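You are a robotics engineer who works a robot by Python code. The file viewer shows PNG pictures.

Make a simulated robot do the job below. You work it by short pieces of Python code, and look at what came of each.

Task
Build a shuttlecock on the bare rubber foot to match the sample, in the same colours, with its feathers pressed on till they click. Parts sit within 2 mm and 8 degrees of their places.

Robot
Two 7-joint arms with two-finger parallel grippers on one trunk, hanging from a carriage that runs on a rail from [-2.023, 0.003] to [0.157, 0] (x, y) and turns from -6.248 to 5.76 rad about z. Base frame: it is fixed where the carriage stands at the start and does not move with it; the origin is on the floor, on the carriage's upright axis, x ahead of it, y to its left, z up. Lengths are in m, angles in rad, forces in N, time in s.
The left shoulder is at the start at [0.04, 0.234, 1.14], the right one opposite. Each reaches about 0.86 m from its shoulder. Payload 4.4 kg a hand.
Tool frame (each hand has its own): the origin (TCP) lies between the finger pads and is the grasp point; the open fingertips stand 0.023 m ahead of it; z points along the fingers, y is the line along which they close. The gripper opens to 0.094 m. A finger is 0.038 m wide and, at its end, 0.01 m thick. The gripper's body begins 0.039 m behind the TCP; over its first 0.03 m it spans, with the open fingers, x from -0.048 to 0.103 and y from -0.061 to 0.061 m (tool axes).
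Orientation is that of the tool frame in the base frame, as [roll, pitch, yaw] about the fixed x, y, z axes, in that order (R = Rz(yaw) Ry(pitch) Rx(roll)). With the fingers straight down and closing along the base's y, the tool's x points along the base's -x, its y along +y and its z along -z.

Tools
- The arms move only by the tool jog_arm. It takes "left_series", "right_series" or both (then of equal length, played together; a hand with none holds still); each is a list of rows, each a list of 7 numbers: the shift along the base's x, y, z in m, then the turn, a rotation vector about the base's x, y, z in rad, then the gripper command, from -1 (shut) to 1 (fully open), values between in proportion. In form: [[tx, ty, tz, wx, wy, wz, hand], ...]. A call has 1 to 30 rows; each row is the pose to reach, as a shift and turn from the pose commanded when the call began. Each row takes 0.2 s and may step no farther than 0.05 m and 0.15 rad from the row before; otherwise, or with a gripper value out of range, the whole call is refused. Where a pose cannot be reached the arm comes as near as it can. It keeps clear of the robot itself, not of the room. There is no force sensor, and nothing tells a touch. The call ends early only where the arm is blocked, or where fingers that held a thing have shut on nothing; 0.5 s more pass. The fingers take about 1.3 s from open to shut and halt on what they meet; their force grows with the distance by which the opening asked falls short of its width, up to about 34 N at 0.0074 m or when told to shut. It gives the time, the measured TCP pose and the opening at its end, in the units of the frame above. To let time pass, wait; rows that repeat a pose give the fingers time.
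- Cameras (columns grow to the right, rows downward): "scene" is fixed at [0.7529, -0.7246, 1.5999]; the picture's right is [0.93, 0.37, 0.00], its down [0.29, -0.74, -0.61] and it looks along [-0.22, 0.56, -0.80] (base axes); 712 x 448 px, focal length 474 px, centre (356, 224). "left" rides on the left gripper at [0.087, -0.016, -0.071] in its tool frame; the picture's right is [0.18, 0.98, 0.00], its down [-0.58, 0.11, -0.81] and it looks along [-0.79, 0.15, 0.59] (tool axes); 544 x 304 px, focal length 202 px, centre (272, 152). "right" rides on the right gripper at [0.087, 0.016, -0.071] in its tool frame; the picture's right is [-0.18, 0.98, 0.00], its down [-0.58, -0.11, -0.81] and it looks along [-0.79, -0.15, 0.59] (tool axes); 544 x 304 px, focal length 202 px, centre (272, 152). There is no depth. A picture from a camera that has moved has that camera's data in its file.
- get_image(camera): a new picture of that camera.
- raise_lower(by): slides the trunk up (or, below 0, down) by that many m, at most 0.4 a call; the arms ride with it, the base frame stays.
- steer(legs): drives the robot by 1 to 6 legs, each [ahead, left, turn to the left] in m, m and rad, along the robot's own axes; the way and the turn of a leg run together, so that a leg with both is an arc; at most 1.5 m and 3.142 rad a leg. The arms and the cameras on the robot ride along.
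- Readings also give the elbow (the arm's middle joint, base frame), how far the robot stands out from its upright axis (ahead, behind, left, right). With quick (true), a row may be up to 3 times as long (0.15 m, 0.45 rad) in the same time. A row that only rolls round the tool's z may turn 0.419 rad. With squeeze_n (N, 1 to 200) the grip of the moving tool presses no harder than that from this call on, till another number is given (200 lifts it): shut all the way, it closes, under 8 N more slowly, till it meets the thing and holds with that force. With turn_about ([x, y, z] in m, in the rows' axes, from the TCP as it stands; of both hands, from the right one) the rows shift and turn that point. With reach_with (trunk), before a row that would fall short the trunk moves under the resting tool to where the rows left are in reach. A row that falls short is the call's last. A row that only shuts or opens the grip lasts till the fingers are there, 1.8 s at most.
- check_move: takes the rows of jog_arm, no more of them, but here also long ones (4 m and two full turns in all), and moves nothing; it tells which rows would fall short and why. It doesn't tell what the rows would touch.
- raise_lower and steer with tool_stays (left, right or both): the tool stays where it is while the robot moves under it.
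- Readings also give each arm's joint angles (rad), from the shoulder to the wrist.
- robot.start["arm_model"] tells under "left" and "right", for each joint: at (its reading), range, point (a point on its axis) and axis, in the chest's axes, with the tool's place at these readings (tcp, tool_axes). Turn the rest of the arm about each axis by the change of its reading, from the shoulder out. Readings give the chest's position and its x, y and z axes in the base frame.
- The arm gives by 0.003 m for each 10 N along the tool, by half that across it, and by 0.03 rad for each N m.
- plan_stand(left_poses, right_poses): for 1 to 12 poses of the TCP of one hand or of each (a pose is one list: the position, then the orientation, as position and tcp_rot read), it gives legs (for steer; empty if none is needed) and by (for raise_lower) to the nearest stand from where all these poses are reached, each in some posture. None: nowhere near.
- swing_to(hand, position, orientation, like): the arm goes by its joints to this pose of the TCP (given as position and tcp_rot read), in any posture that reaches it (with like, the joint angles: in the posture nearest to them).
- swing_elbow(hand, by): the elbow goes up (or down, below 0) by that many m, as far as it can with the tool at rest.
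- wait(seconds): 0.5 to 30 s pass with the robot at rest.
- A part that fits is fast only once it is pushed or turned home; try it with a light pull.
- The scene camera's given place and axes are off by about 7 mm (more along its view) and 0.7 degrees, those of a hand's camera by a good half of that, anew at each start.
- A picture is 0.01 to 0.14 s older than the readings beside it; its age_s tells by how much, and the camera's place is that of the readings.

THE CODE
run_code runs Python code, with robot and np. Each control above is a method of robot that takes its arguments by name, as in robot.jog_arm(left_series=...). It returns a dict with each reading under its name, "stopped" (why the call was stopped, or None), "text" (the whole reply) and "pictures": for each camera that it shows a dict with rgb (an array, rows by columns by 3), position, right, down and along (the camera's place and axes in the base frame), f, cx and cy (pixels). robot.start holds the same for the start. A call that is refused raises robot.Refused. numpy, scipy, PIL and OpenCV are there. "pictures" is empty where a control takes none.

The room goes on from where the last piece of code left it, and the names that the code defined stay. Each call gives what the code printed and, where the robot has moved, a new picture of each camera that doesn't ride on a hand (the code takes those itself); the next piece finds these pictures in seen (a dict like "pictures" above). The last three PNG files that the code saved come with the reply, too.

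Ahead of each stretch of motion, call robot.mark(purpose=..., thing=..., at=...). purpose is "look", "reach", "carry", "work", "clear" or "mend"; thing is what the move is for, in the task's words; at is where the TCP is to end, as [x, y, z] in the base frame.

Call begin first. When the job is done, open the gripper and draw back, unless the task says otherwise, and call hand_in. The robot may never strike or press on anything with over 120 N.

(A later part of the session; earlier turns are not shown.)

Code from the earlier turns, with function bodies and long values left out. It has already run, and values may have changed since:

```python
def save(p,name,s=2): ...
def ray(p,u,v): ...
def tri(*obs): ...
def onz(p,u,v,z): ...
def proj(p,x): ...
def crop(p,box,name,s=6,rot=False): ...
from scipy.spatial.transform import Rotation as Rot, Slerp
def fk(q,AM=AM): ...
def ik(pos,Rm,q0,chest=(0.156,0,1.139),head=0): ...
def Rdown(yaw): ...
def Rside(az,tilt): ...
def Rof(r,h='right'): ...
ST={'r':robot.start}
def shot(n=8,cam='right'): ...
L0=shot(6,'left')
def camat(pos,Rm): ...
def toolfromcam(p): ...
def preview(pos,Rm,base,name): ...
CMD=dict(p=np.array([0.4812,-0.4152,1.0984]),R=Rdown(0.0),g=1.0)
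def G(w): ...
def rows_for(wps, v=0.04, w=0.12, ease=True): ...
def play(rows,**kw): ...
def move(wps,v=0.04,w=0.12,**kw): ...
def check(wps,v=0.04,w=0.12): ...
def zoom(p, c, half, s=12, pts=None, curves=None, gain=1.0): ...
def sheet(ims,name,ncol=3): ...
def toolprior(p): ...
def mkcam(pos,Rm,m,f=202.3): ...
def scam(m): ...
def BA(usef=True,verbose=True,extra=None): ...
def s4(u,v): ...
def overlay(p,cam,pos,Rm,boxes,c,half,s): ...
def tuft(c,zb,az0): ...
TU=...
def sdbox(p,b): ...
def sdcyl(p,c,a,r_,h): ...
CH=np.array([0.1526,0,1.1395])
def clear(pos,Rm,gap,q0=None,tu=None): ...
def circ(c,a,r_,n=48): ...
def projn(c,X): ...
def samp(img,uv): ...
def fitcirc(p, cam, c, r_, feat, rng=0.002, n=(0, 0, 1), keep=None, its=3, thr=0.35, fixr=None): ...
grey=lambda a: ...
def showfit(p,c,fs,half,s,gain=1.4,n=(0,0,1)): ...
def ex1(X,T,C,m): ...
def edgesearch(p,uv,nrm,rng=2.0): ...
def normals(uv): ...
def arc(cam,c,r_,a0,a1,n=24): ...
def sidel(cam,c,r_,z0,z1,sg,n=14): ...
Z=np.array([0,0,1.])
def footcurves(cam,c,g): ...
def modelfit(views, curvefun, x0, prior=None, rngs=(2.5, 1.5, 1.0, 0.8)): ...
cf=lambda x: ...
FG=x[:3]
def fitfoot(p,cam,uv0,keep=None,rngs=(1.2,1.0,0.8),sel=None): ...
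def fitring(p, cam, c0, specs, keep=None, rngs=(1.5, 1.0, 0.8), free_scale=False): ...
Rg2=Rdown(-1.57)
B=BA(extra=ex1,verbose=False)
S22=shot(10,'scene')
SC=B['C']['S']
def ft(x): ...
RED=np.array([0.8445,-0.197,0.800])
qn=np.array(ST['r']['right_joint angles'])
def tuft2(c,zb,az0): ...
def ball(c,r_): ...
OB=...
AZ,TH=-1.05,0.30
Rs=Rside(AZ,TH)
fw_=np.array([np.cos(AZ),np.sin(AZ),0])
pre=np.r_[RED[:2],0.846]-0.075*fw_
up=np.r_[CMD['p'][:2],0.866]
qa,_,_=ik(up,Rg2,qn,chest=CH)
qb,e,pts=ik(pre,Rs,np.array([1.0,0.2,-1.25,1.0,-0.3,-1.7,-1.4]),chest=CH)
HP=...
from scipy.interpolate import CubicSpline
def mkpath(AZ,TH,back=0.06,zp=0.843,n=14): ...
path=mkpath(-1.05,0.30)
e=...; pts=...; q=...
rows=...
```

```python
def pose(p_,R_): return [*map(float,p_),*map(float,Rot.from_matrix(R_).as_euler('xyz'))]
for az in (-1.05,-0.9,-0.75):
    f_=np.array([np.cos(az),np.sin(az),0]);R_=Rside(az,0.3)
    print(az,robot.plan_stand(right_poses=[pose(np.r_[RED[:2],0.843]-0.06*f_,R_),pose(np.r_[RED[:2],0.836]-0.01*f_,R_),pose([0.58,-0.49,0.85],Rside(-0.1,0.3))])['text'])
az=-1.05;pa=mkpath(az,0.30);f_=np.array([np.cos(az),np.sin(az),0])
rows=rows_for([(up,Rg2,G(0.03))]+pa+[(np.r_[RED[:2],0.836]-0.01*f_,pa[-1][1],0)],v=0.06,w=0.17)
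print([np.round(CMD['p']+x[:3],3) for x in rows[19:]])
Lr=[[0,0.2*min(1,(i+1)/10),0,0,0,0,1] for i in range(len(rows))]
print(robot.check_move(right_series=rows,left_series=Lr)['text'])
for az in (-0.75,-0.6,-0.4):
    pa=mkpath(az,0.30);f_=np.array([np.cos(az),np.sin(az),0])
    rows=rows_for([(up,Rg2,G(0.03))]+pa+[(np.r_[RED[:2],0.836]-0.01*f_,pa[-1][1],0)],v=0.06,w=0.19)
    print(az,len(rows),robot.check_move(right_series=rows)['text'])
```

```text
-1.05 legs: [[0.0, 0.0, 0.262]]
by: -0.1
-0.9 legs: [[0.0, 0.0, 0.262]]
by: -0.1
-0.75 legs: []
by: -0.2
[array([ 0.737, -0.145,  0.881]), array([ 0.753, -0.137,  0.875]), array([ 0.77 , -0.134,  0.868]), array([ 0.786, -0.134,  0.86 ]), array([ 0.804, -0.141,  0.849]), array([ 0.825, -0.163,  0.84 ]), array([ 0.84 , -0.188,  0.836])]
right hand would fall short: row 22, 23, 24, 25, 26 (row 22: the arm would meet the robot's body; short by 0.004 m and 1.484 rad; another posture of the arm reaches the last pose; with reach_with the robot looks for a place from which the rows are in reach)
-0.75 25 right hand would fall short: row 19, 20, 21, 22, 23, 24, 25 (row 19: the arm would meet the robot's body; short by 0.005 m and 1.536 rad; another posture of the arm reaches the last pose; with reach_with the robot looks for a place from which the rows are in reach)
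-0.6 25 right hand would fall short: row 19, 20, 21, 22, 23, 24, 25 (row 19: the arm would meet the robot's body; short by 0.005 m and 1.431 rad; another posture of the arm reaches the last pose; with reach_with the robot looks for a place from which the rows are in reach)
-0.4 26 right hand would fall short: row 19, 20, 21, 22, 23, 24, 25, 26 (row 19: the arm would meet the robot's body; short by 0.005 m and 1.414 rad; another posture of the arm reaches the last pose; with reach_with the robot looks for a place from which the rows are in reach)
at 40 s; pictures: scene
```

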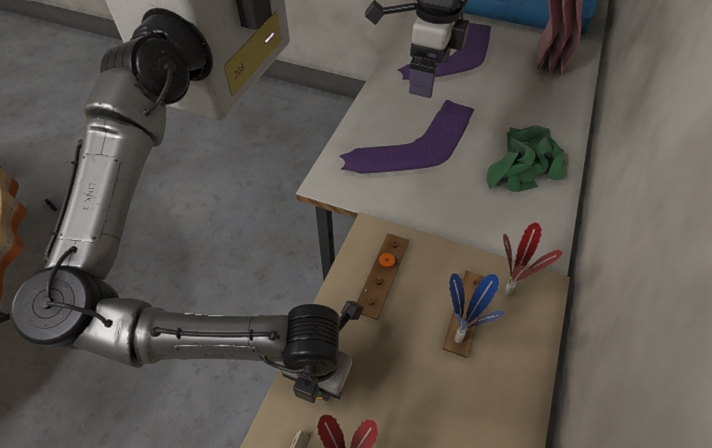

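```python
def unwrap(rows):
    prev=np.zeros(3);out=[]
    for x in rows:
        w=np.array(x[3:6]);n=np.linalg.norm(w)
        if n>1e-6:
            w2=w*(1-2*np.pi/n)
            if np.linalg.norm(w2-prev)<np.linalg.norm(w-prev):w=w2
        out.append([*x[:3],*map(float,w),x[6]]);prev=w
    return out
def mkpath(AZ,TH,back=0.06,zp=0.843,n=16):
    f_=np.array([np.cos(AZ),np.sin(AZ),0]);pre=np.r_[RED[:2],zp]-back*f_
    cs=CubicSpline([0,0.25,0.55,0.8,1],[up,[0.615,-0.405,0.888],[0.665,-0.25,0.888],[0.74,-0.15,0.875],pre])
    out=[]
    for t in np.linspace(0,1,n+1)[1:]:
        spin=(1-t)*(np.pi/2-(AZ+2*np.pi))
        R0=Rside(AZ,np.pi/2+(TH-np.pi/2)*t**1.5)
        out.append((cs(t),R0@Rot.from_rotvec([0,0,-spin]).as_matrix(),G(0.03+0.02*t)))
    return out
path=mkpath(-1.05,0.30);q=qa
for p_,R_,g_ in path:
    q,e,pts=ik(p_,R_,q,chest=CH);o=clear(p_,R_,0.05,q,OB)
    print(p_,q,'low',round((p_+HP@R_.T)[:,2].min(),3),'elb',pts[3],{k:v for k,v in o[0].items() if v[1]<0.06})
rows=unwrap(rows_for([(up,Rg2,G(0.03))]+path+[(np.r_[RED[:2],0.836]-0.01*fw_,path[-1][1],0)],v=0.06,w=0.17))
print(len(rows),robot.check_move(right_series=rows)['text'])
```

```text
[ 0.5966 -0.4773  0.8742] [ 0.5212  1.2283 -0.5743  1.8227  1.2581 -1.6166  1.7654] low 0.851 elb [ 0.286  -0.5814  1.0296] {'samp': ('box', 0.049)}
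[ 0.6023 -0.4573  0.8804] [ 0.5707  1.1975 -0.6102  1.865   1.2135 -1.6521  1.5994] low 0.856 elb [ 0.297  -0.5765  1.0244] {}
[ 0.6083 -0.4329  0.885 ] [ 0.6252  1.1555 -0.6582  1.9113  1.1545 -1.6936  1.4442] low 0.859 elb [ 0.3113 -0.5693  1.0173] {}
[ 0.615 -0.405  0.888] [ 0.6853  1.1016 -0.7201  1.9543  1.0849 -1.7421  1.2946] low 0.86 elb [ 0.3296 -0.5591  1.0091] {}
[ 0.6226 -0.3744  0.8897] [ 0.7508  1.0364 -0.7966  1.9873  1.0085 -1.7961  1.146 ] low 0.859 elb [ 0.3518 -0.5453  1.0009] {}
[ 0.6314 -0.3421  0.8903] [ 0.8205  0.9613 -0.887   2.0048  0.9292 -1.852   0.9951] low 0.856 elb [ 0.3774 -0.5276  0.9943] {}
[ 0.6417 -0.309   0.8901] [ 0.8933  0.8786 -0.9892  2.0021  0.8519 -1.9053  0.8395] low 0.853 elb [ 0.4053 -0.506   0.9905] {'blue': ('box', 0.0525)}
[ 0.6538 -0.2759  0.8891] [ 0.9679  0.7902 -1.0995  1.9761  0.7812 -1.9514  0.6776] low 0.849 elb [ 0.434  -0.4808  0.9906] {'blue': ('body', 0.053)}
[ 0.668  -0.2437  0.8877] [ 1.0432  0.6979 -1.2138  1.9255  0.7211 -1.9865  0.508 ] low 0.847 elb [ 0.4623 -0.4526  0.995 ] {'blue': ('body', 0.0572)}
[ 0.6844 -0.2134  0.8858] [ 1.1183  0.6034 -1.3302  1.8509  0.6747 -2.0071  0.3303] low 0.842 elb [ 0.4887 -0.4219  1.0039] {}
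[ 0.7028 -0.1864  0.8832] [ 1.198   0.5093 -1.4568  1.755   0.6503 -2.0071  0.1506] low 0.837 elb [ 0.5125 -0.3898  1.0182] {}
[ 0.7229 -0.1639  0.8793] [ 1.2588  0.4142 -1.5668  1.6413  0.6243 -1.9984 -0.049 ] low 0.832 elb [ 0.5309 -0.3565  1.0305] {'red': ('f2', 0.0556)}
[ 0.7444 -0.1472  0.8737] [ 1.3087  0.3219 -1.6757  1.5125  0.6039 -1.975  -0.2589] low 0.828 elb [ 0.5443 -0.3234  1.0418] {'red': ('f2', 0.0414)}
[ 0.767  -0.1376  0.8661] [ 1.344   0.234  -1.7848  1.3704  0.5856 -1.9376 -0.4778] low 0.825 elb [ 0.5529 -0.2915  1.0495] {'red': ('f2', 0.0322), 'peg': ('f1', 0.0541)}
[ 0.7906 -0.1364  0.856 ] [ 1.3604  0.152  -1.895   1.2139  0.5659 -1.8862 -0.7037] low 0.821 elb [ 0.5569 -0.2618  1.0515] {'red': ('f2', 0.032), 'peg': ('f1', 0.0393)}
[ 0.8146 -0.145   0.843 ] [ 1.3522  0.0766 -2.0061  1.0365  0.5412 -1.8187 -0.9351] low 0.812 elb [ 0.5563 -0.2348  1.0452] {'red': ('f1', 0.0302), 'peg': ('f1', 0.0244)}
26 every row is in reach
at 40 s; pictures: scene
```

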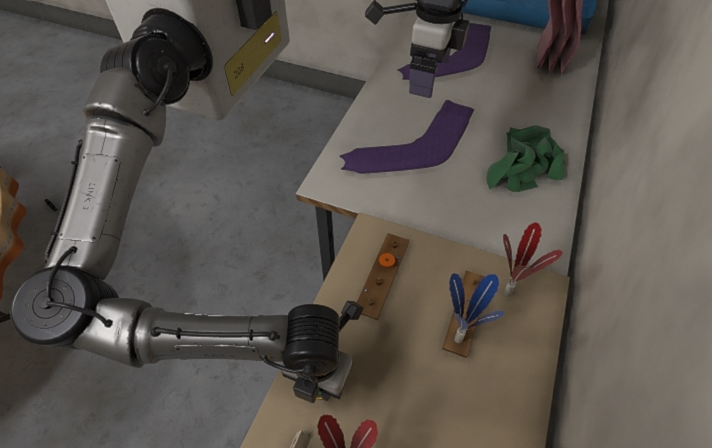

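```python
robot.mark(purpose='clear',thing='small washer',at=up.tolist())
rows=[[0,0,0,0,0,0,G(0.031)]];CMD['g']=G(0.031)
rows+=rows_for([(up,Rg2,G(0.033))],v=0.018)
r=play(rows)
p23=shot(10)
sheet([zoom(p23,(268,85),(45,45),9,gain=1.3)],'b.png',1)
gpos=np.r_[RED[:2],0.836]-0.01*fw_
robot.mark(purpose='reach',thing='red feathers',at=gpos.tolist())
wp=[(p_,R_,G(0.033+0.022*(i+1)/12)) for i,(p_,R_,g_) in enumerate(path[:12])]
rows=rows_for(wp,v=0.045,w=0.135)
print(np.linalg.norm(np.diff(np.array(rows)[:,3:6],axis=0),axis=1).max())
r=play(rows)
p24=shot(10);c24=mkcam(*toolprior(p24),B['m']);print(proj(c24,RED))
save(p24,'a.png',2)
```

```text
t 41.9 stopped None rows 4 cmd [ 0.5909 -0.4919  0.866 ] meas [0.5903, -0.4925, 0.8656] dRot [-0.     -0.0006 -0.0036] gap 0.0315 
 q [0.475, 1.248, -0.548, 1.796, 1.281, -1.585, 1.951] elbow [0.2762, -0.5858, 1.0299] chest [0.1524, -0.0007, 1.1399]
0.1430780703295363
t 47.1 stopped None rows 23 cmd [ 0.7229 -0.1639  0.8793] meas [0.7226, -0.164, 0.8793] dRot [-0.0042 -0.0014 -0.0029] gap 0.0545 
 q [1.466, 0.384, -1.859, 1.639, 0.86, -1.85, 0.126] elbow [0.5496, -0.3481, 1.094] chest [0.1527, -0.0002, 1.14]
[234.2794 104.211 ]
at 47 s; pictures: scene, b.png, a.png
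```

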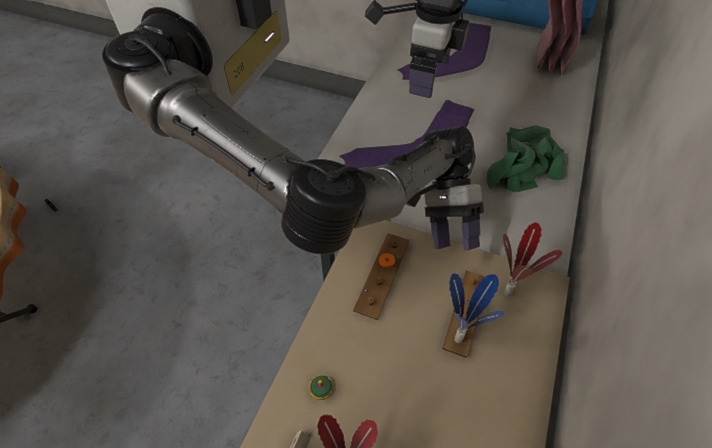

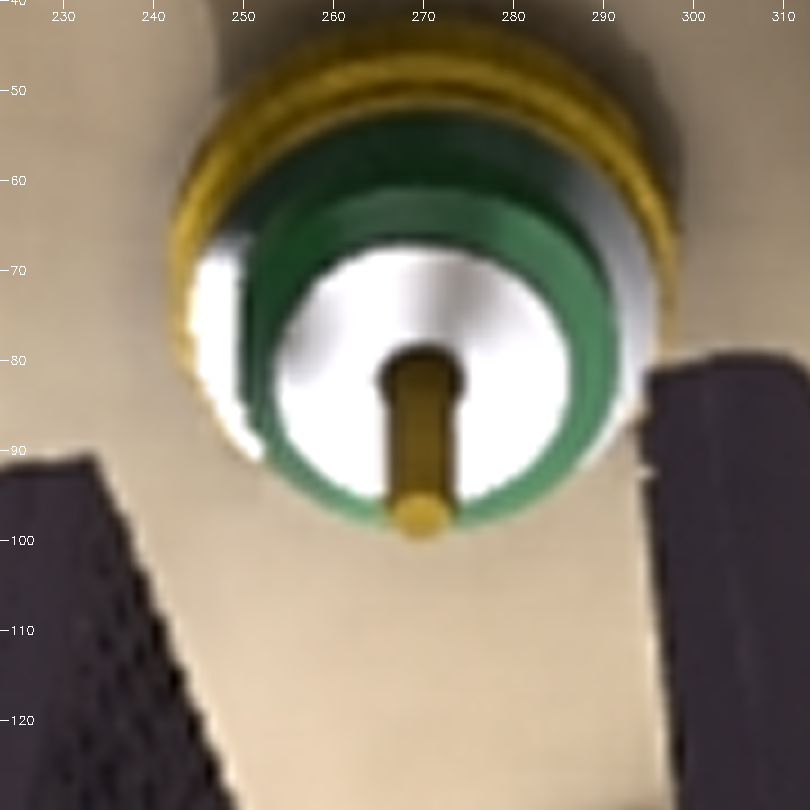

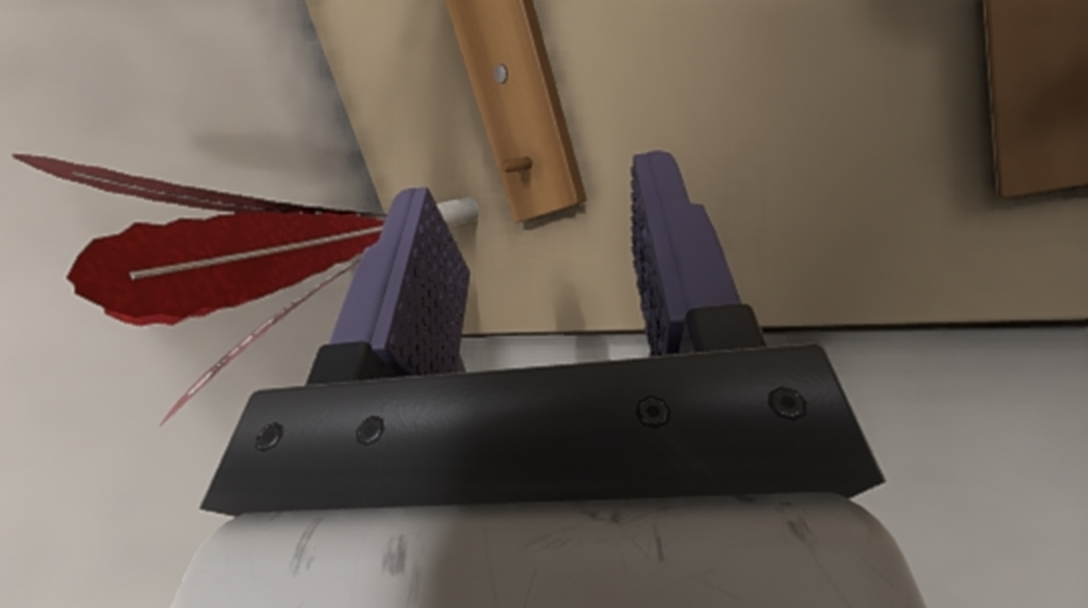

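```python
for a,b in (((6,77.5),(529,268)),((33.5,138),(504.8,234)),((80,212.5),(536,222.4)),((252.5,84),(475.3,281))):print(tri((c24,*a),(SC,*b)))
def sleevecurves(cam,c,r_,h=0.036,z0=0.002,z1=0.033):
    return [arc(cam,c,r_,-70,70,14),sidel(cam,c,r_,z0,z1,1),sidel(cam,c,r_,z0,z1,-1)]
sheet([zoom(p24,(245,97),(35,28),12,curves=sleevecurves(c24,RED,0.0075),gain=1.3)],'b.png',1)
robot.mark(purpose='reach',thing='red feathers',at=gpos.tolist())
r=move([(p_,R_,G(0.055)) for p_,R_,g_ in path[12:]],v=0.03,w=0.12)
p25=shot(12);print(toolfromcam(p25)[0],Rot.from_matrix(toolfromcam(p25)[1]@CMD['R'].T).as_rotvec())
c25=mkcam(*toolprior(p25),B['m']);print(proj(c25,RED))
save(p25,'a.png',2)
sheet([zoom(p25,proj(c25,RED+[0,0,0.02]),(50,45),9,curves=sleevecurves(c25,RED,0.0075),gain=1.3)],'c.png',1)
```

```text
(array([ 0.8471, -0.2454,  0.9612]), [0.0, 0.0])
(array([ 0.7988, -0.1978,  0.9628]), [0.0024, 0.0024])
(array([ 0.8432, -0.1496,  0.961 ]), [0.0002, 0.0002])
(array([ 0.7816, -0.2056,  0.8202]), [0.0012, 0.0012])
t 49.6 stopped None rows 10 cmd [ 0.8146 -0.145   0.843 ] meas [0.8136, -0.1447, 0.844] dRot [ 0.0006  0.0005 -0.0016] gap 0.0545 
 q [1.445, 0.017, -2.224, 1.035, 0.766, -1.742, -0.833] elbow [0.5635, -0.2226, 1.0735] chest [0.1527, -0.0002, 1.14]
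[ 0.814  -0.1445  0.842 ] [-0.0008  0.0003 -0.0022]
[274.1041  92.0069]
at 50 s; pictures: scene, b.png, a.png, c.png
```

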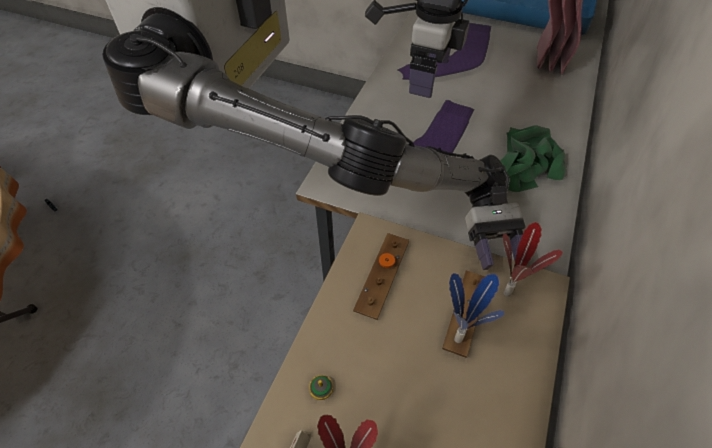

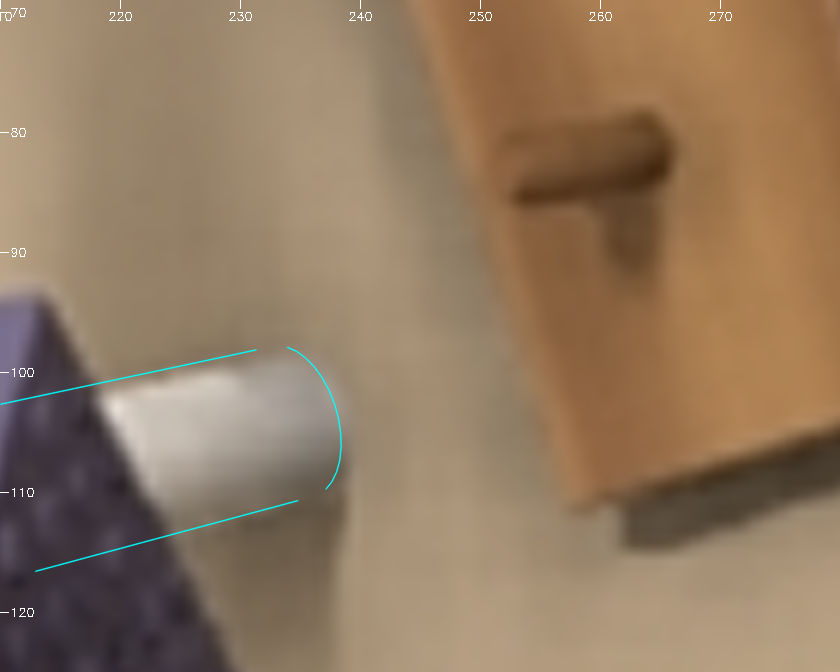

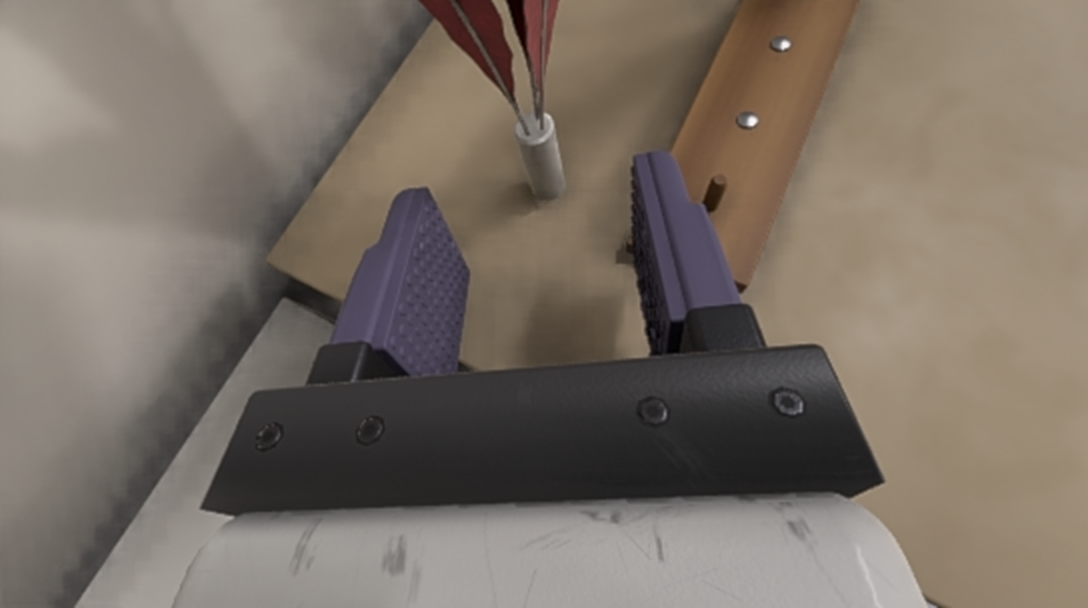

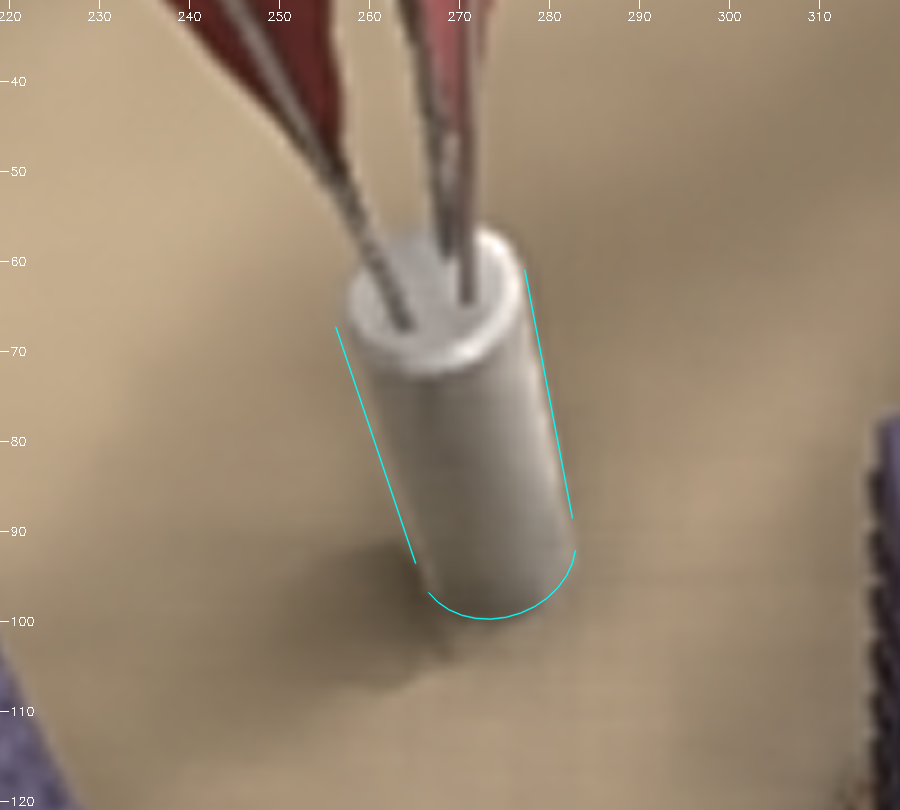

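```python
def slc(cam,c,r_,h): return [arc(cam,c,r_,-70,70,14),sidel(cam,c,r_,0.002,h-0.003,1),sidel(cam,c,r_,0.002,h-0.003,-1),arc(cam,c+Z*h,r_,-80,80,14)]
cf=lambda x:[slc(c25,RED+np.r_[x[:2],0],x[2],x[3])]
x,E,res=modelfit([(p25,None)],cf,[0,0,0.007,0.0335],rngs=(1.5,1,.8));print(x,res)
SR,SHt=x[2],x[3];red=RED+np.r_[x[:2],0];t,Rm=toolprior(p25);rel=red-t;print(red,'ahead',rel@fw_,'side',rel@Rs[:,1])
sheet([zoom(p25,proj(c25,RED+[0,0,0.02]),(30,35),10,curves=cf(x)[0],pts=E[0],gain=1.3)],'c.png',1)
gpos=np.r_[(CMD['p']+rel)[:2],0.836]-0.010*fw_
robot.mark(purpose='reach',thing='red feathers',at=gpos.tolist())
r=move([(gpos,Rs,G(0.032))],v=0.012)
p26=shot(12);print(toolfromcam(p26)[0],Rot.from_matrix(toolfromcam(p26)[1]@CMD['R'].T).as_rotvec())
c26=mkcam(*toolprior(p26),B['m'])
save(p26,'a.png',2)
sheet([zoom(p26,proj(c26,red+[0,0,0.02]),(50,45),9,curves=slc(c26,red,SR,SHt),gain=1.3)],'b.png',1)
```

```text
[-0.001   0.0009  0.0068  0.0338] 0.11988701765340408
[ 0.8435 -0.1961  0.8   ] ahead 0.059422735053756545 side -0.00012794126995243203
t 51.4 stopped None rows 6 cmd [ 0.8393 -0.1878  0.836 ] meas [0.8399, -0.1875, 0.8375] dRot [0.     0.0016 0.0006] gap 0.0333 
 q [1.429, 0.065, -2.236, 0.958, 0.731, -1.641, -0.881] elbow [0.5626, -0.2361, 1.067] chest [0.1528, -0.0001, 1.1395]
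[ 0.8389 -0.1873  0.8345] [0.0007 0.0035 0.0019]
at 51 s; pictures: scene, c.png, a.png, b.png
```

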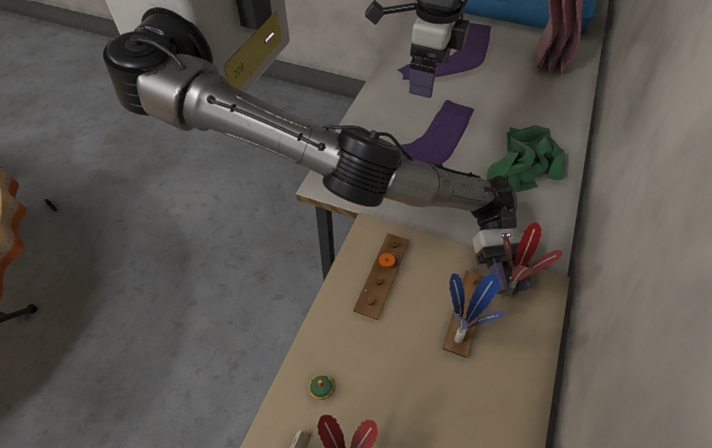

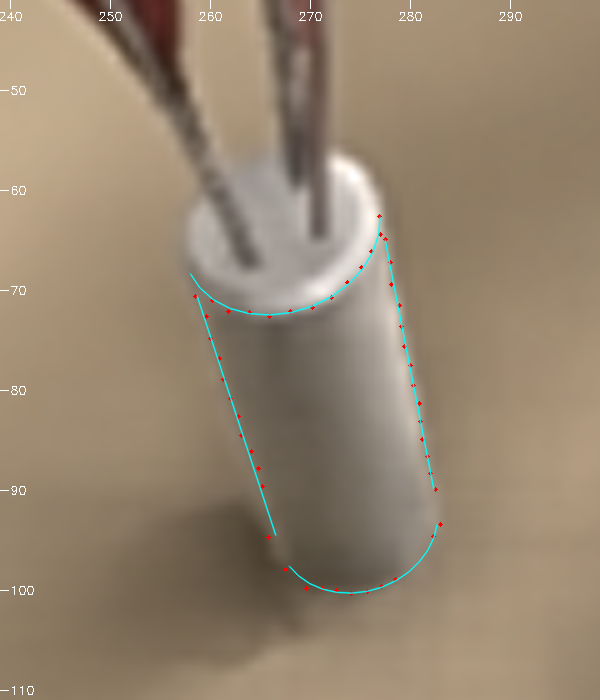

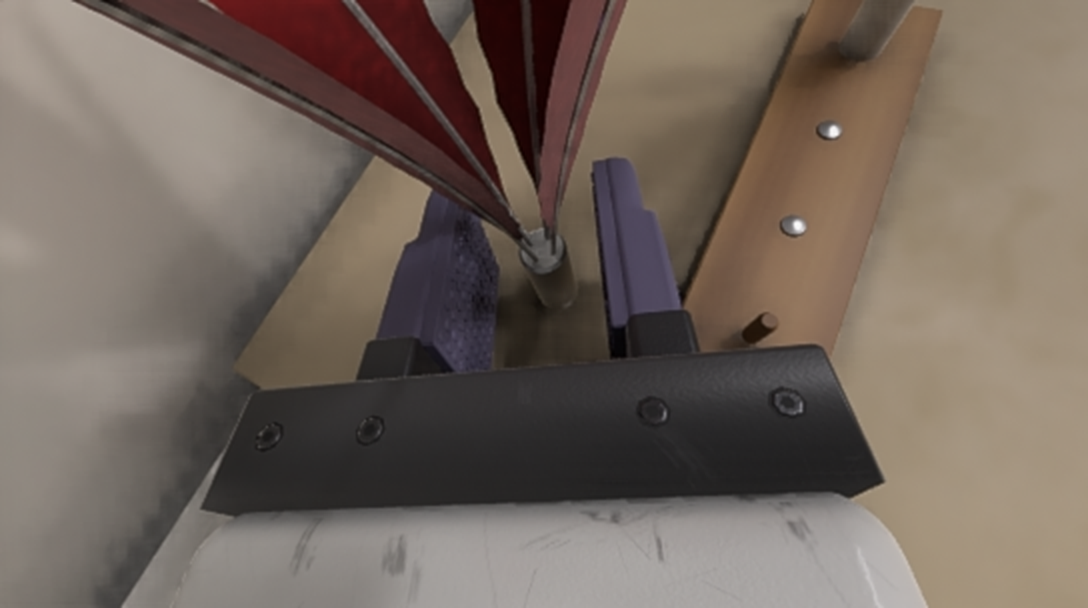

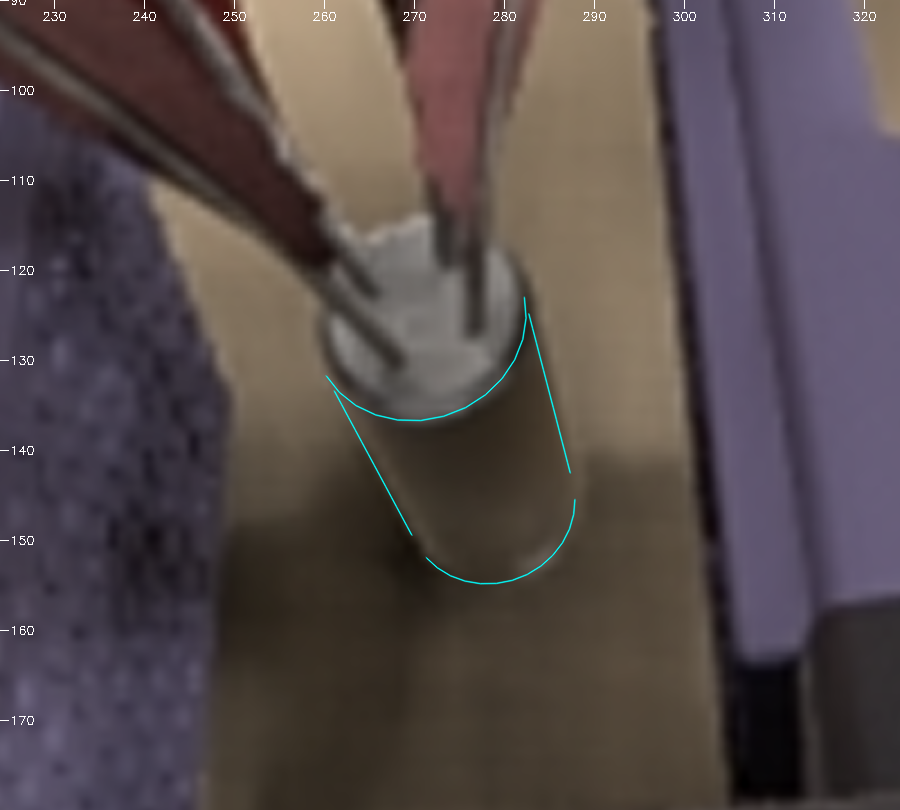

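```python
cf=lambda x:[slc(c26,red+np.r_[x[:2],0],x[2],x[3])]
x,E,res=modelfit([(dict(img=p26['img']*2),None)],cf,[0,0,0.007,0.0338],rngs=(1.5,1,.8));print(x,res)
t,Rm=toolprior(p26);red2=red+np.r_[x[:2],0];hand=Rm.T@(red2-t);print('bottom in tool',hand,'ahead',(red2-t)@fw_)
robot.mark(purpose='reach',thing='red feathers',at=CMD['p'].tolist())
r=play([[0,0,0,0,0,0,-1.0]],squeeze_n=7)
p27=shot(12);print(toolfromcam(p27)[0],Rot.from_matrix(toolfromcam(p27)[1]@CMD['R'].T).as_rotvec())
save(p27,'a.png',2)
sheet([zoom(p27,proj(c26,red+[0,0,0.02]),(40,40),11,curves=cf(x)[0],gain=1.8)],'b.png',1)
```

```text
[-0.0004 -0.0001  0.0069  0.034 ] 0.183265080186926
bottom in tool [-0.0316  0.0011  0.0197] ahead 0.00947194186462871
t 52.9 stopped None rows 1 cmd [ 0.8393 -0.1878  0.836 ] meas [0.8396, -0.187, 0.8355] dRot [0.     0.0016 0.0026] gap 0.0155 
 q [1.429, 0.066, -2.234, 0.96, 0.731, -1.641, -0.881] elbow [0.5626, -0.2361, 1.067] chest [0.1528, -0.0002, 1.1395]
[ 0.8405 -0.1879  0.8356] [0.     0.0012 0.0031]
at 53 s; pictures: scene, a.png, b.png
```

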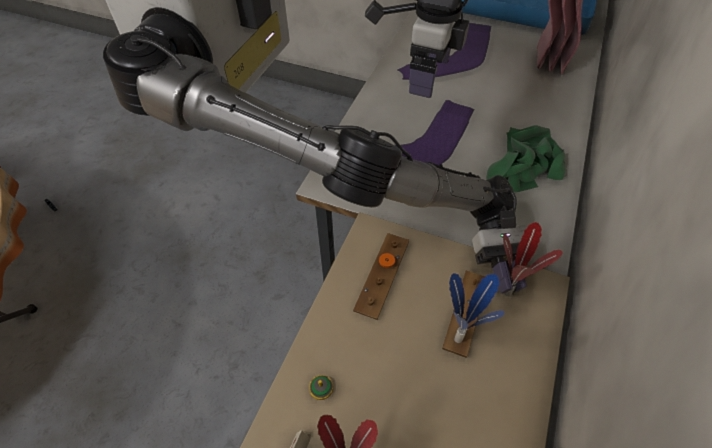

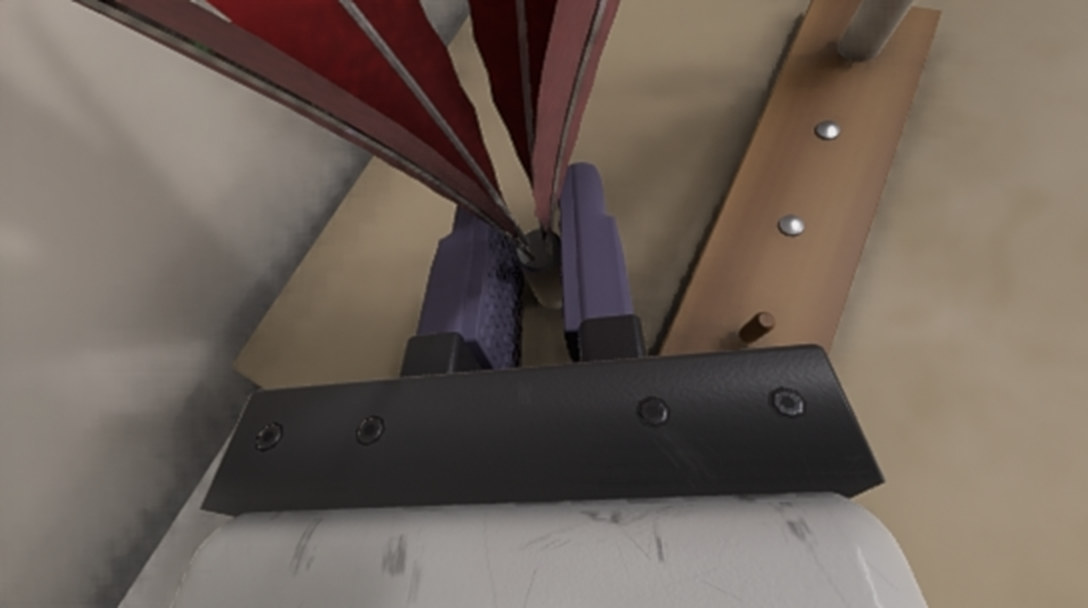

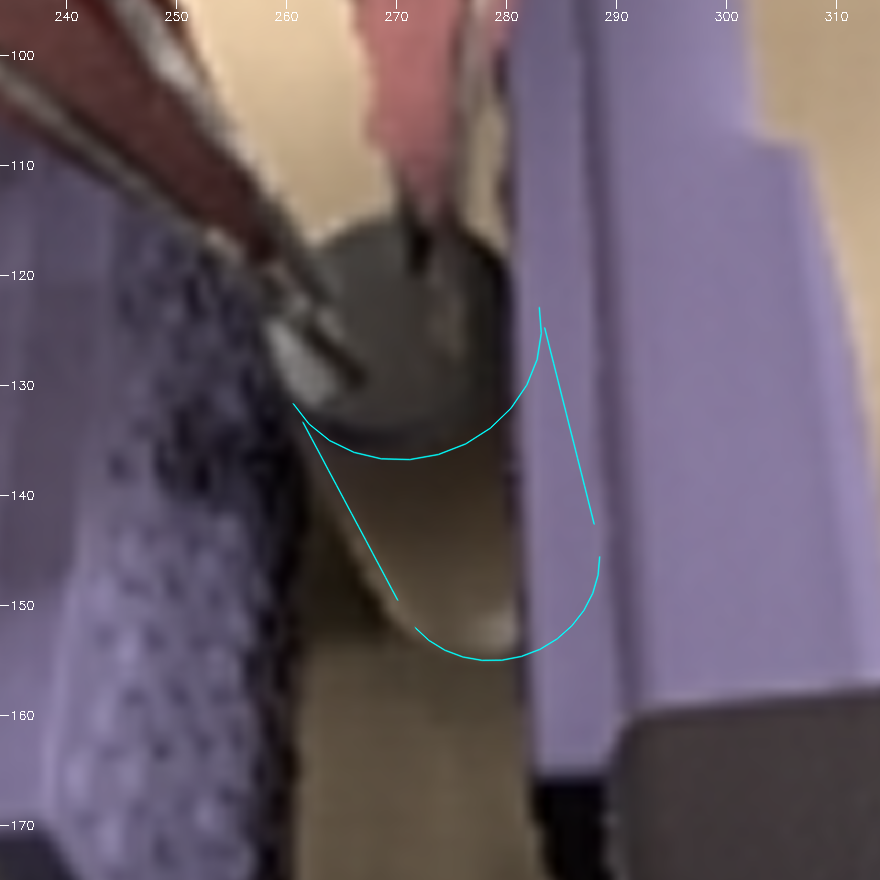

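```python
r=play([[0,0,0,0,0,0,-1.0]],squeeze_n=32)
p28=shot(12);print(toolfromcam(p28)[0],Rot.from_matrix(toolfromcam(p28)[1]@CMD['R'].T).as_rotvec())
save(p28,'a.png',2)
sheet([zoom(p28,proj(c26,red+[0,0,0.02]),(40,40),11,curves=cf(x)[0],gain=1.8)],'b.png',1)
S28=shot(10,'scene')
sheet([zoom(S22,(530,262),(42,45),8,gain=1.5),zoom(S28,(530,262),(42,45),8,gain=1.5)],'c.png',2)
```

```text
t 53.8 stopped None rows 1 cmd [ 0.8393 -0.1878  0.836 ] meas [0.8396, -0.187, 0.8356] dRot [ 0.0003  0.0031 -0.0002] gap 0.0147 
 q [1.429, 0.066, -2.236, 0.96, 0.731, -1.641, -0.881] elbow [0.5626, -0.2361, 1.067] chest [0.1528, -0.0002, 1.1395]
[ 0.8406 -0.188   0.8356] [-0.0002  0.0014  0.0029]
at 54 s; pictures: scene, a.png, b.png, c.png
```

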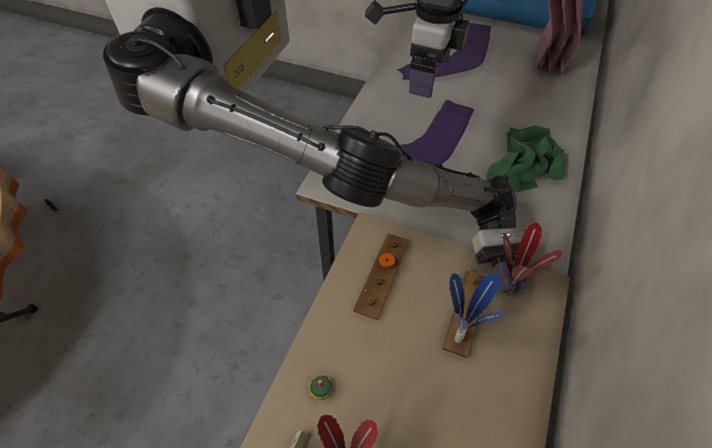

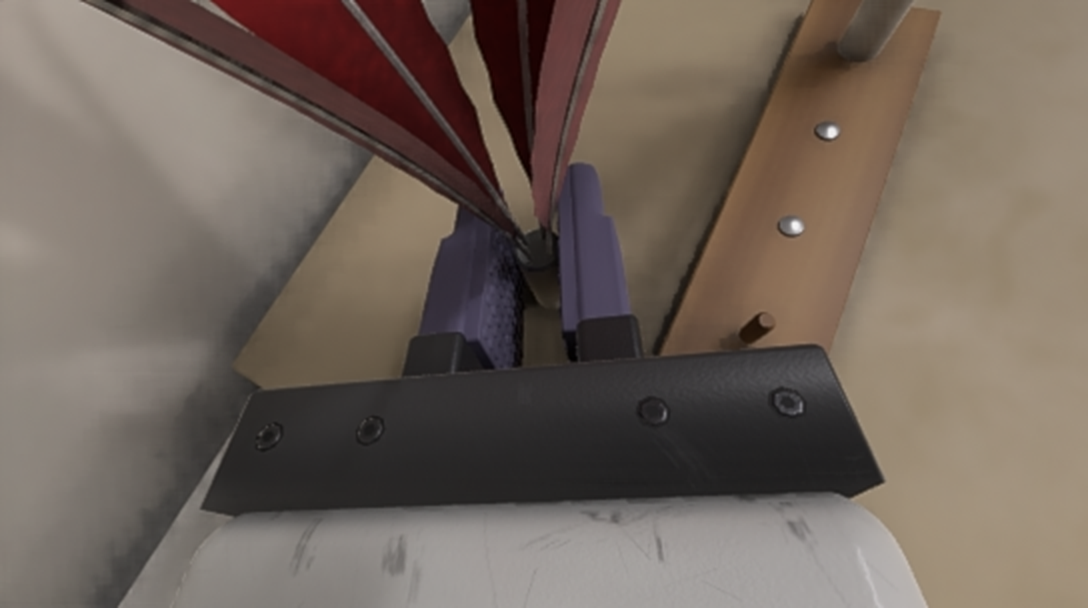

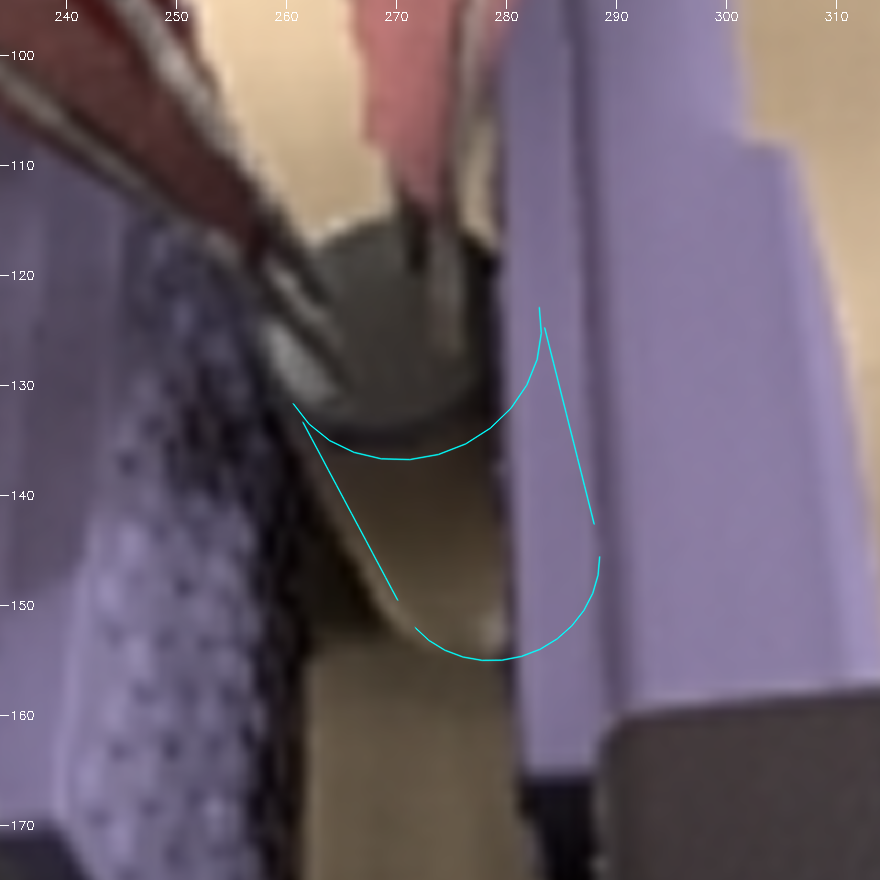

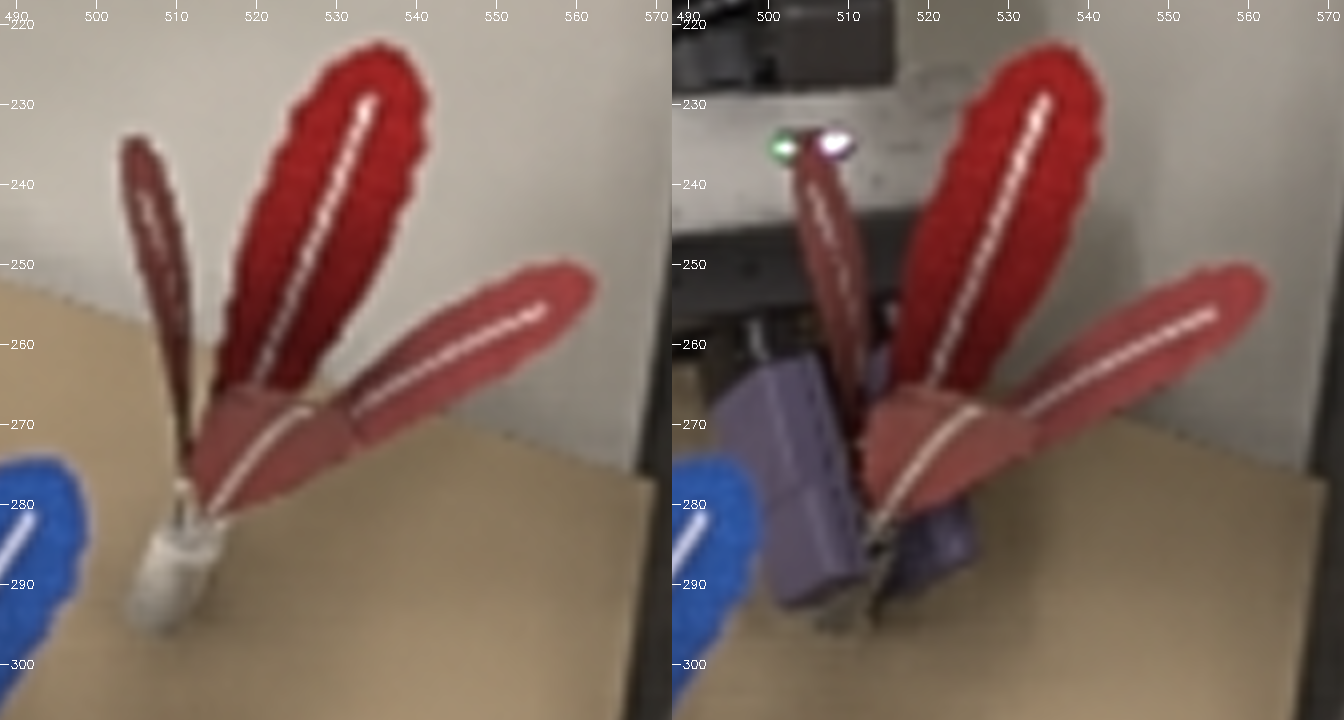

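```python
hand=np.array([-0.0316,0.0003,0.0199]);AZ2=-0.04
foot=B['X']['foot'];tip=B['X']['tip']
def tcp_for(b,az): R_=Rside(az,TH);return np.array(b)-R_@hand,R_
Rf=Rside(AZ2,TH)
b0=CMD['p']+Rs@hand;bend=np.r_[foot[:2],0.840]-Rf[:,1]*0.050
cs=CubicSpline([0,0.08,0.22,0.45,0.73,1],[b0,b0+[-0.006,0.004,0.032],[0.78,-0.178,0.848],[0.68,-0.215,0.852],[0.612,-0.32,0.85],bend],bc_type=((1,[0,0,0.4]),'natural'))
cp=[];q=np.array(ST['r']['right_joint angles'])
for t in np.linspace(0,1,25)[1:]:
    az=AZ+(AZ2-AZ)*np.clip((t-0.06)/0.8,0,1);p_,R_=tcp_for(cs(t),az);cp.append((p_,R_,-1,0.015 if t<0.09 else 0.032))
    q,e,pts=ik(p_,R_,q,chest=CH);o=clear(p_,R_,0.015,q,{k:OB[k] for k in('blue','samp','peg')})
    print(cs(t),q,'tuftgap',round(np.linalg.norm(cs(t)[:2]-[0.781,-0.326])-0.098,3),{k:v for k,v in o[0].items() if v[1]<0.06})
rows=rows_for(cp);print(len(rows),robot.check_move(right_series=rows)['text'])
check(cp+[(*tcp_for(np.r_[foot[:2],0.835],AZ2),-1),(*tcp_for(np.r_[foot[:2],0.81],AZ2),-1)])
```

```text
[ 0.8429 -0.1952  0.8175] [ 1.4663  0.0831 -2.2273  1.0131  0.7414 -1.6693 -0.8812] tuftgap 0.047 {'peg': ('body', 0.0359)}
[ 0.8372 -0.192   0.833 ] [ 1.5092  0.1106 -2.2255  1.1078  0.7377 -1.6914 -0.8701] tuftgap 0.047 {'peg': ('f1', 0.0418)}
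[ 0.8245 -0.1871  0.8422] [ 1.5481  0.1443 -2.2308  1.2338  0.72   -1.7124 -0.8418] tuftgap 0.048 {'peg': ('f1', 0.0406)}
[ 0.8065 -0.182   0.8464] [ 1.5771  0.1749 -2.2389  1.361   0.6989 -1.7388 -0.8047] tuftgap 0.048 {'peg': ('f1', 0.0361)}
[ 0.7859 -0.1785  0.8478] [ 1.5994  0.2037 -2.2502  1.484   0.674  -1.766  -0.7651] tuftgap 0.05 {'peg': ('f1', 0.0365)}
[ 0.7652 -0.178   0.8485] [ 1.6186  0.2332 -2.2654  1.6     0.6447 -1.7893 -0.7285] tuftgap 0.051 {'peg': ('f1', 0.0428)}
[ 0.7453 -0.181   0.8494] [ 1.637   0.2647 -2.2853  1.7088  0.6103 -1.8071 -0.6964] tuftgap 0.051 {'peg': ('f2', 0.0507)}
[ 0.7265 -0.1868  0.8502] [ 1.6551  0.2981 -2.3105  1.8107  0.57   -1.8196 -0.6687] tuftgap 0.051 {'peg': ('f2', 0.0591)}
[ 0.7087 -0.1951  0.8509] [ 1.6734  0.3334 -2.3417  1.9055  0.5229 -1.8268 -0.6451] tuftgap 0.051 {}
[ 0.6922 -0.2055  0.8516] [ 1.6922  0.3703 -2.3794  1.9927  0.4684 -1.8284 -0.6256] tuftgap 0.052 {}
[ 0.6771 -0.2175  0.8521] [ 1.7119  0.4085 -2.4239  2.0715  0.4058 -1.8241 -0.6101] tuftgap 0.052 {}
[ 0.6634 -0.2307  0.8524] [ 1.7329  0.4479 -2.4755  2.1411  0.3349 -1.8133 -0.5984] tuftgap 0.053 {}
[ 0.651  -0.2451  0.8524] [ 1.7558  0.4887 -2.5345  2.2012  0.2554 -1.7955 -0.59  ] tuftgap 0.055 {}
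[ 0.6401 -0.2604  0.8523] [ 1.7583  0.562  -2.5656  2.2513  0.1453 -1.7764 -0.6259] tuftgap 0.057 {}
[ 0.6305 -0.2765  0.8519] [ 1.7413  0.671  -2.5656  2.2906  0.0122 -1.7413 -0.7067] tuftgap 0.06 {}
[ 0.6222 -0.2933  0.8513] [ 1.7273  0.7864 -2.5656  2.3185 -0.1158 -1.6778 -0.7882] tuftgap 0.064 {}
[ 0.6152 -0.3108  0.8505] [ 1.7183  0.9052 -2.5656  2.3344 -0.233  -1.5864 -0.8629] tuftgap 0.069 {}
[ 0.6094 -0.3286  0.8495] [ 1.7157  1.0241 -2.5656  2.3382 -0.3364 -1.4707 -0.9258] tuftgap 0.074 {}
[ 0.6047 -0.3469  0.8482] [ 1.7204  1.1397 -2.5656  2.33   -0.4263 -1.3362 -0.9739] tuftgap 0.08 {}
[ 0.601  -0.3654  0.8468] [ 1.7325  1.2494 -2.5656  2.3105 -0.5054 -1.189  -1.0065] tuftgap 0.086 {}
[ 0.598  -0.3842  0.8452] [ 1.7481  1.34   -2.5656  2.2846 -0.5638 -1.0632 -1.0213] tuftgap 0.094 {}
[ 0.5956 -0.4032  0.8435] [ 1.7618  1.4052 -2.5656  2.2596 -0.5941 -0.9862 -1.0247] tuftgap 0.103 {}
[ 0.5936 -0.4222  0.8418] [ 1.7779  1.4656 -2.5656  2.2303 -0.6235 -0.909  -1.0234] tuftgap 0.113 {}
[ 0.5917 -0.4414  0.84  ] [ 1.7904  1.5217 -2.5597  2.1976 -0.6532 -0.8321 -1.018 ] tuftgap 0.124 {}
17 every row is in reach
every row is in reach
at 54 s; pictures: scene
```

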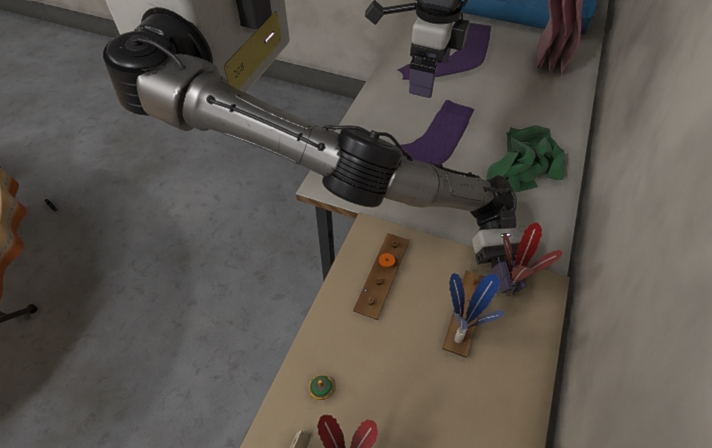

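```python
seat=tcp_for(np.r_[foot[:2],0.8152],AZ2)[0]
robot.mark(purpose='carry',thing='red feathers',at=seat.tolist())
r=play(rows)
p29=shot(12);print(toolfromcam(p29)[0],Rot.from_matrix(toolfromcam(p29)[1]@CMD['R'].T).as_rotvec())
c29=mkcam(*toolprior(p29),B['m']);print({k:proj(c29,B['X'][k]) for k in ('tip','foot','sign','sign2','samp','A','B')})
save(p29,'a.png',2)
t,Rm=toolprior(p29)
sheet([zoom(p29,(318,140),(70,42),10,curves=slc(c29,t+Rm@hand,0.007,0.034)+footcurves(c29,foot,FG),gain=1.4)],'b.png',1)
S29=shot(10,'scene')
sheet([zoom(S29,(325,355),(55,55),8,gain=1.5)],'c.png',1)
```

```text
t 57.8 stopped None rows 17 cmd [ 0.5821 -0.4407  0.8761] meas [0.5807, -0.4404, 0.8766] dRot [-0.0001  0.0028 -0.0026] gap 0.0148 
 q [1.433, 1.538, -2.187, 2.199, -0.639, -0.817, -1.049] elbow [0.2268, -0.608, 1.1171] chest [0.1526, 0.0001, 1.1406]
[ 0.5797 -0.4403  0.876 ] [ 0.0001  0.0028 -0.0031]
{'tip': array([347.0012, 139.9603]), 'foot': array([342.0498, 150.2874]), 'sign': array([438.9137, 146.0099]), 'sign2': array([428.5691, 120.4397]), 'samp': array([443.761 ,  33.0762]), 'A': array([178.8197, 176.5893]), 'B': array([180.5761, 130.6327])}
at 58 s; pictures: scene, a.png, b.png, c.png
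```

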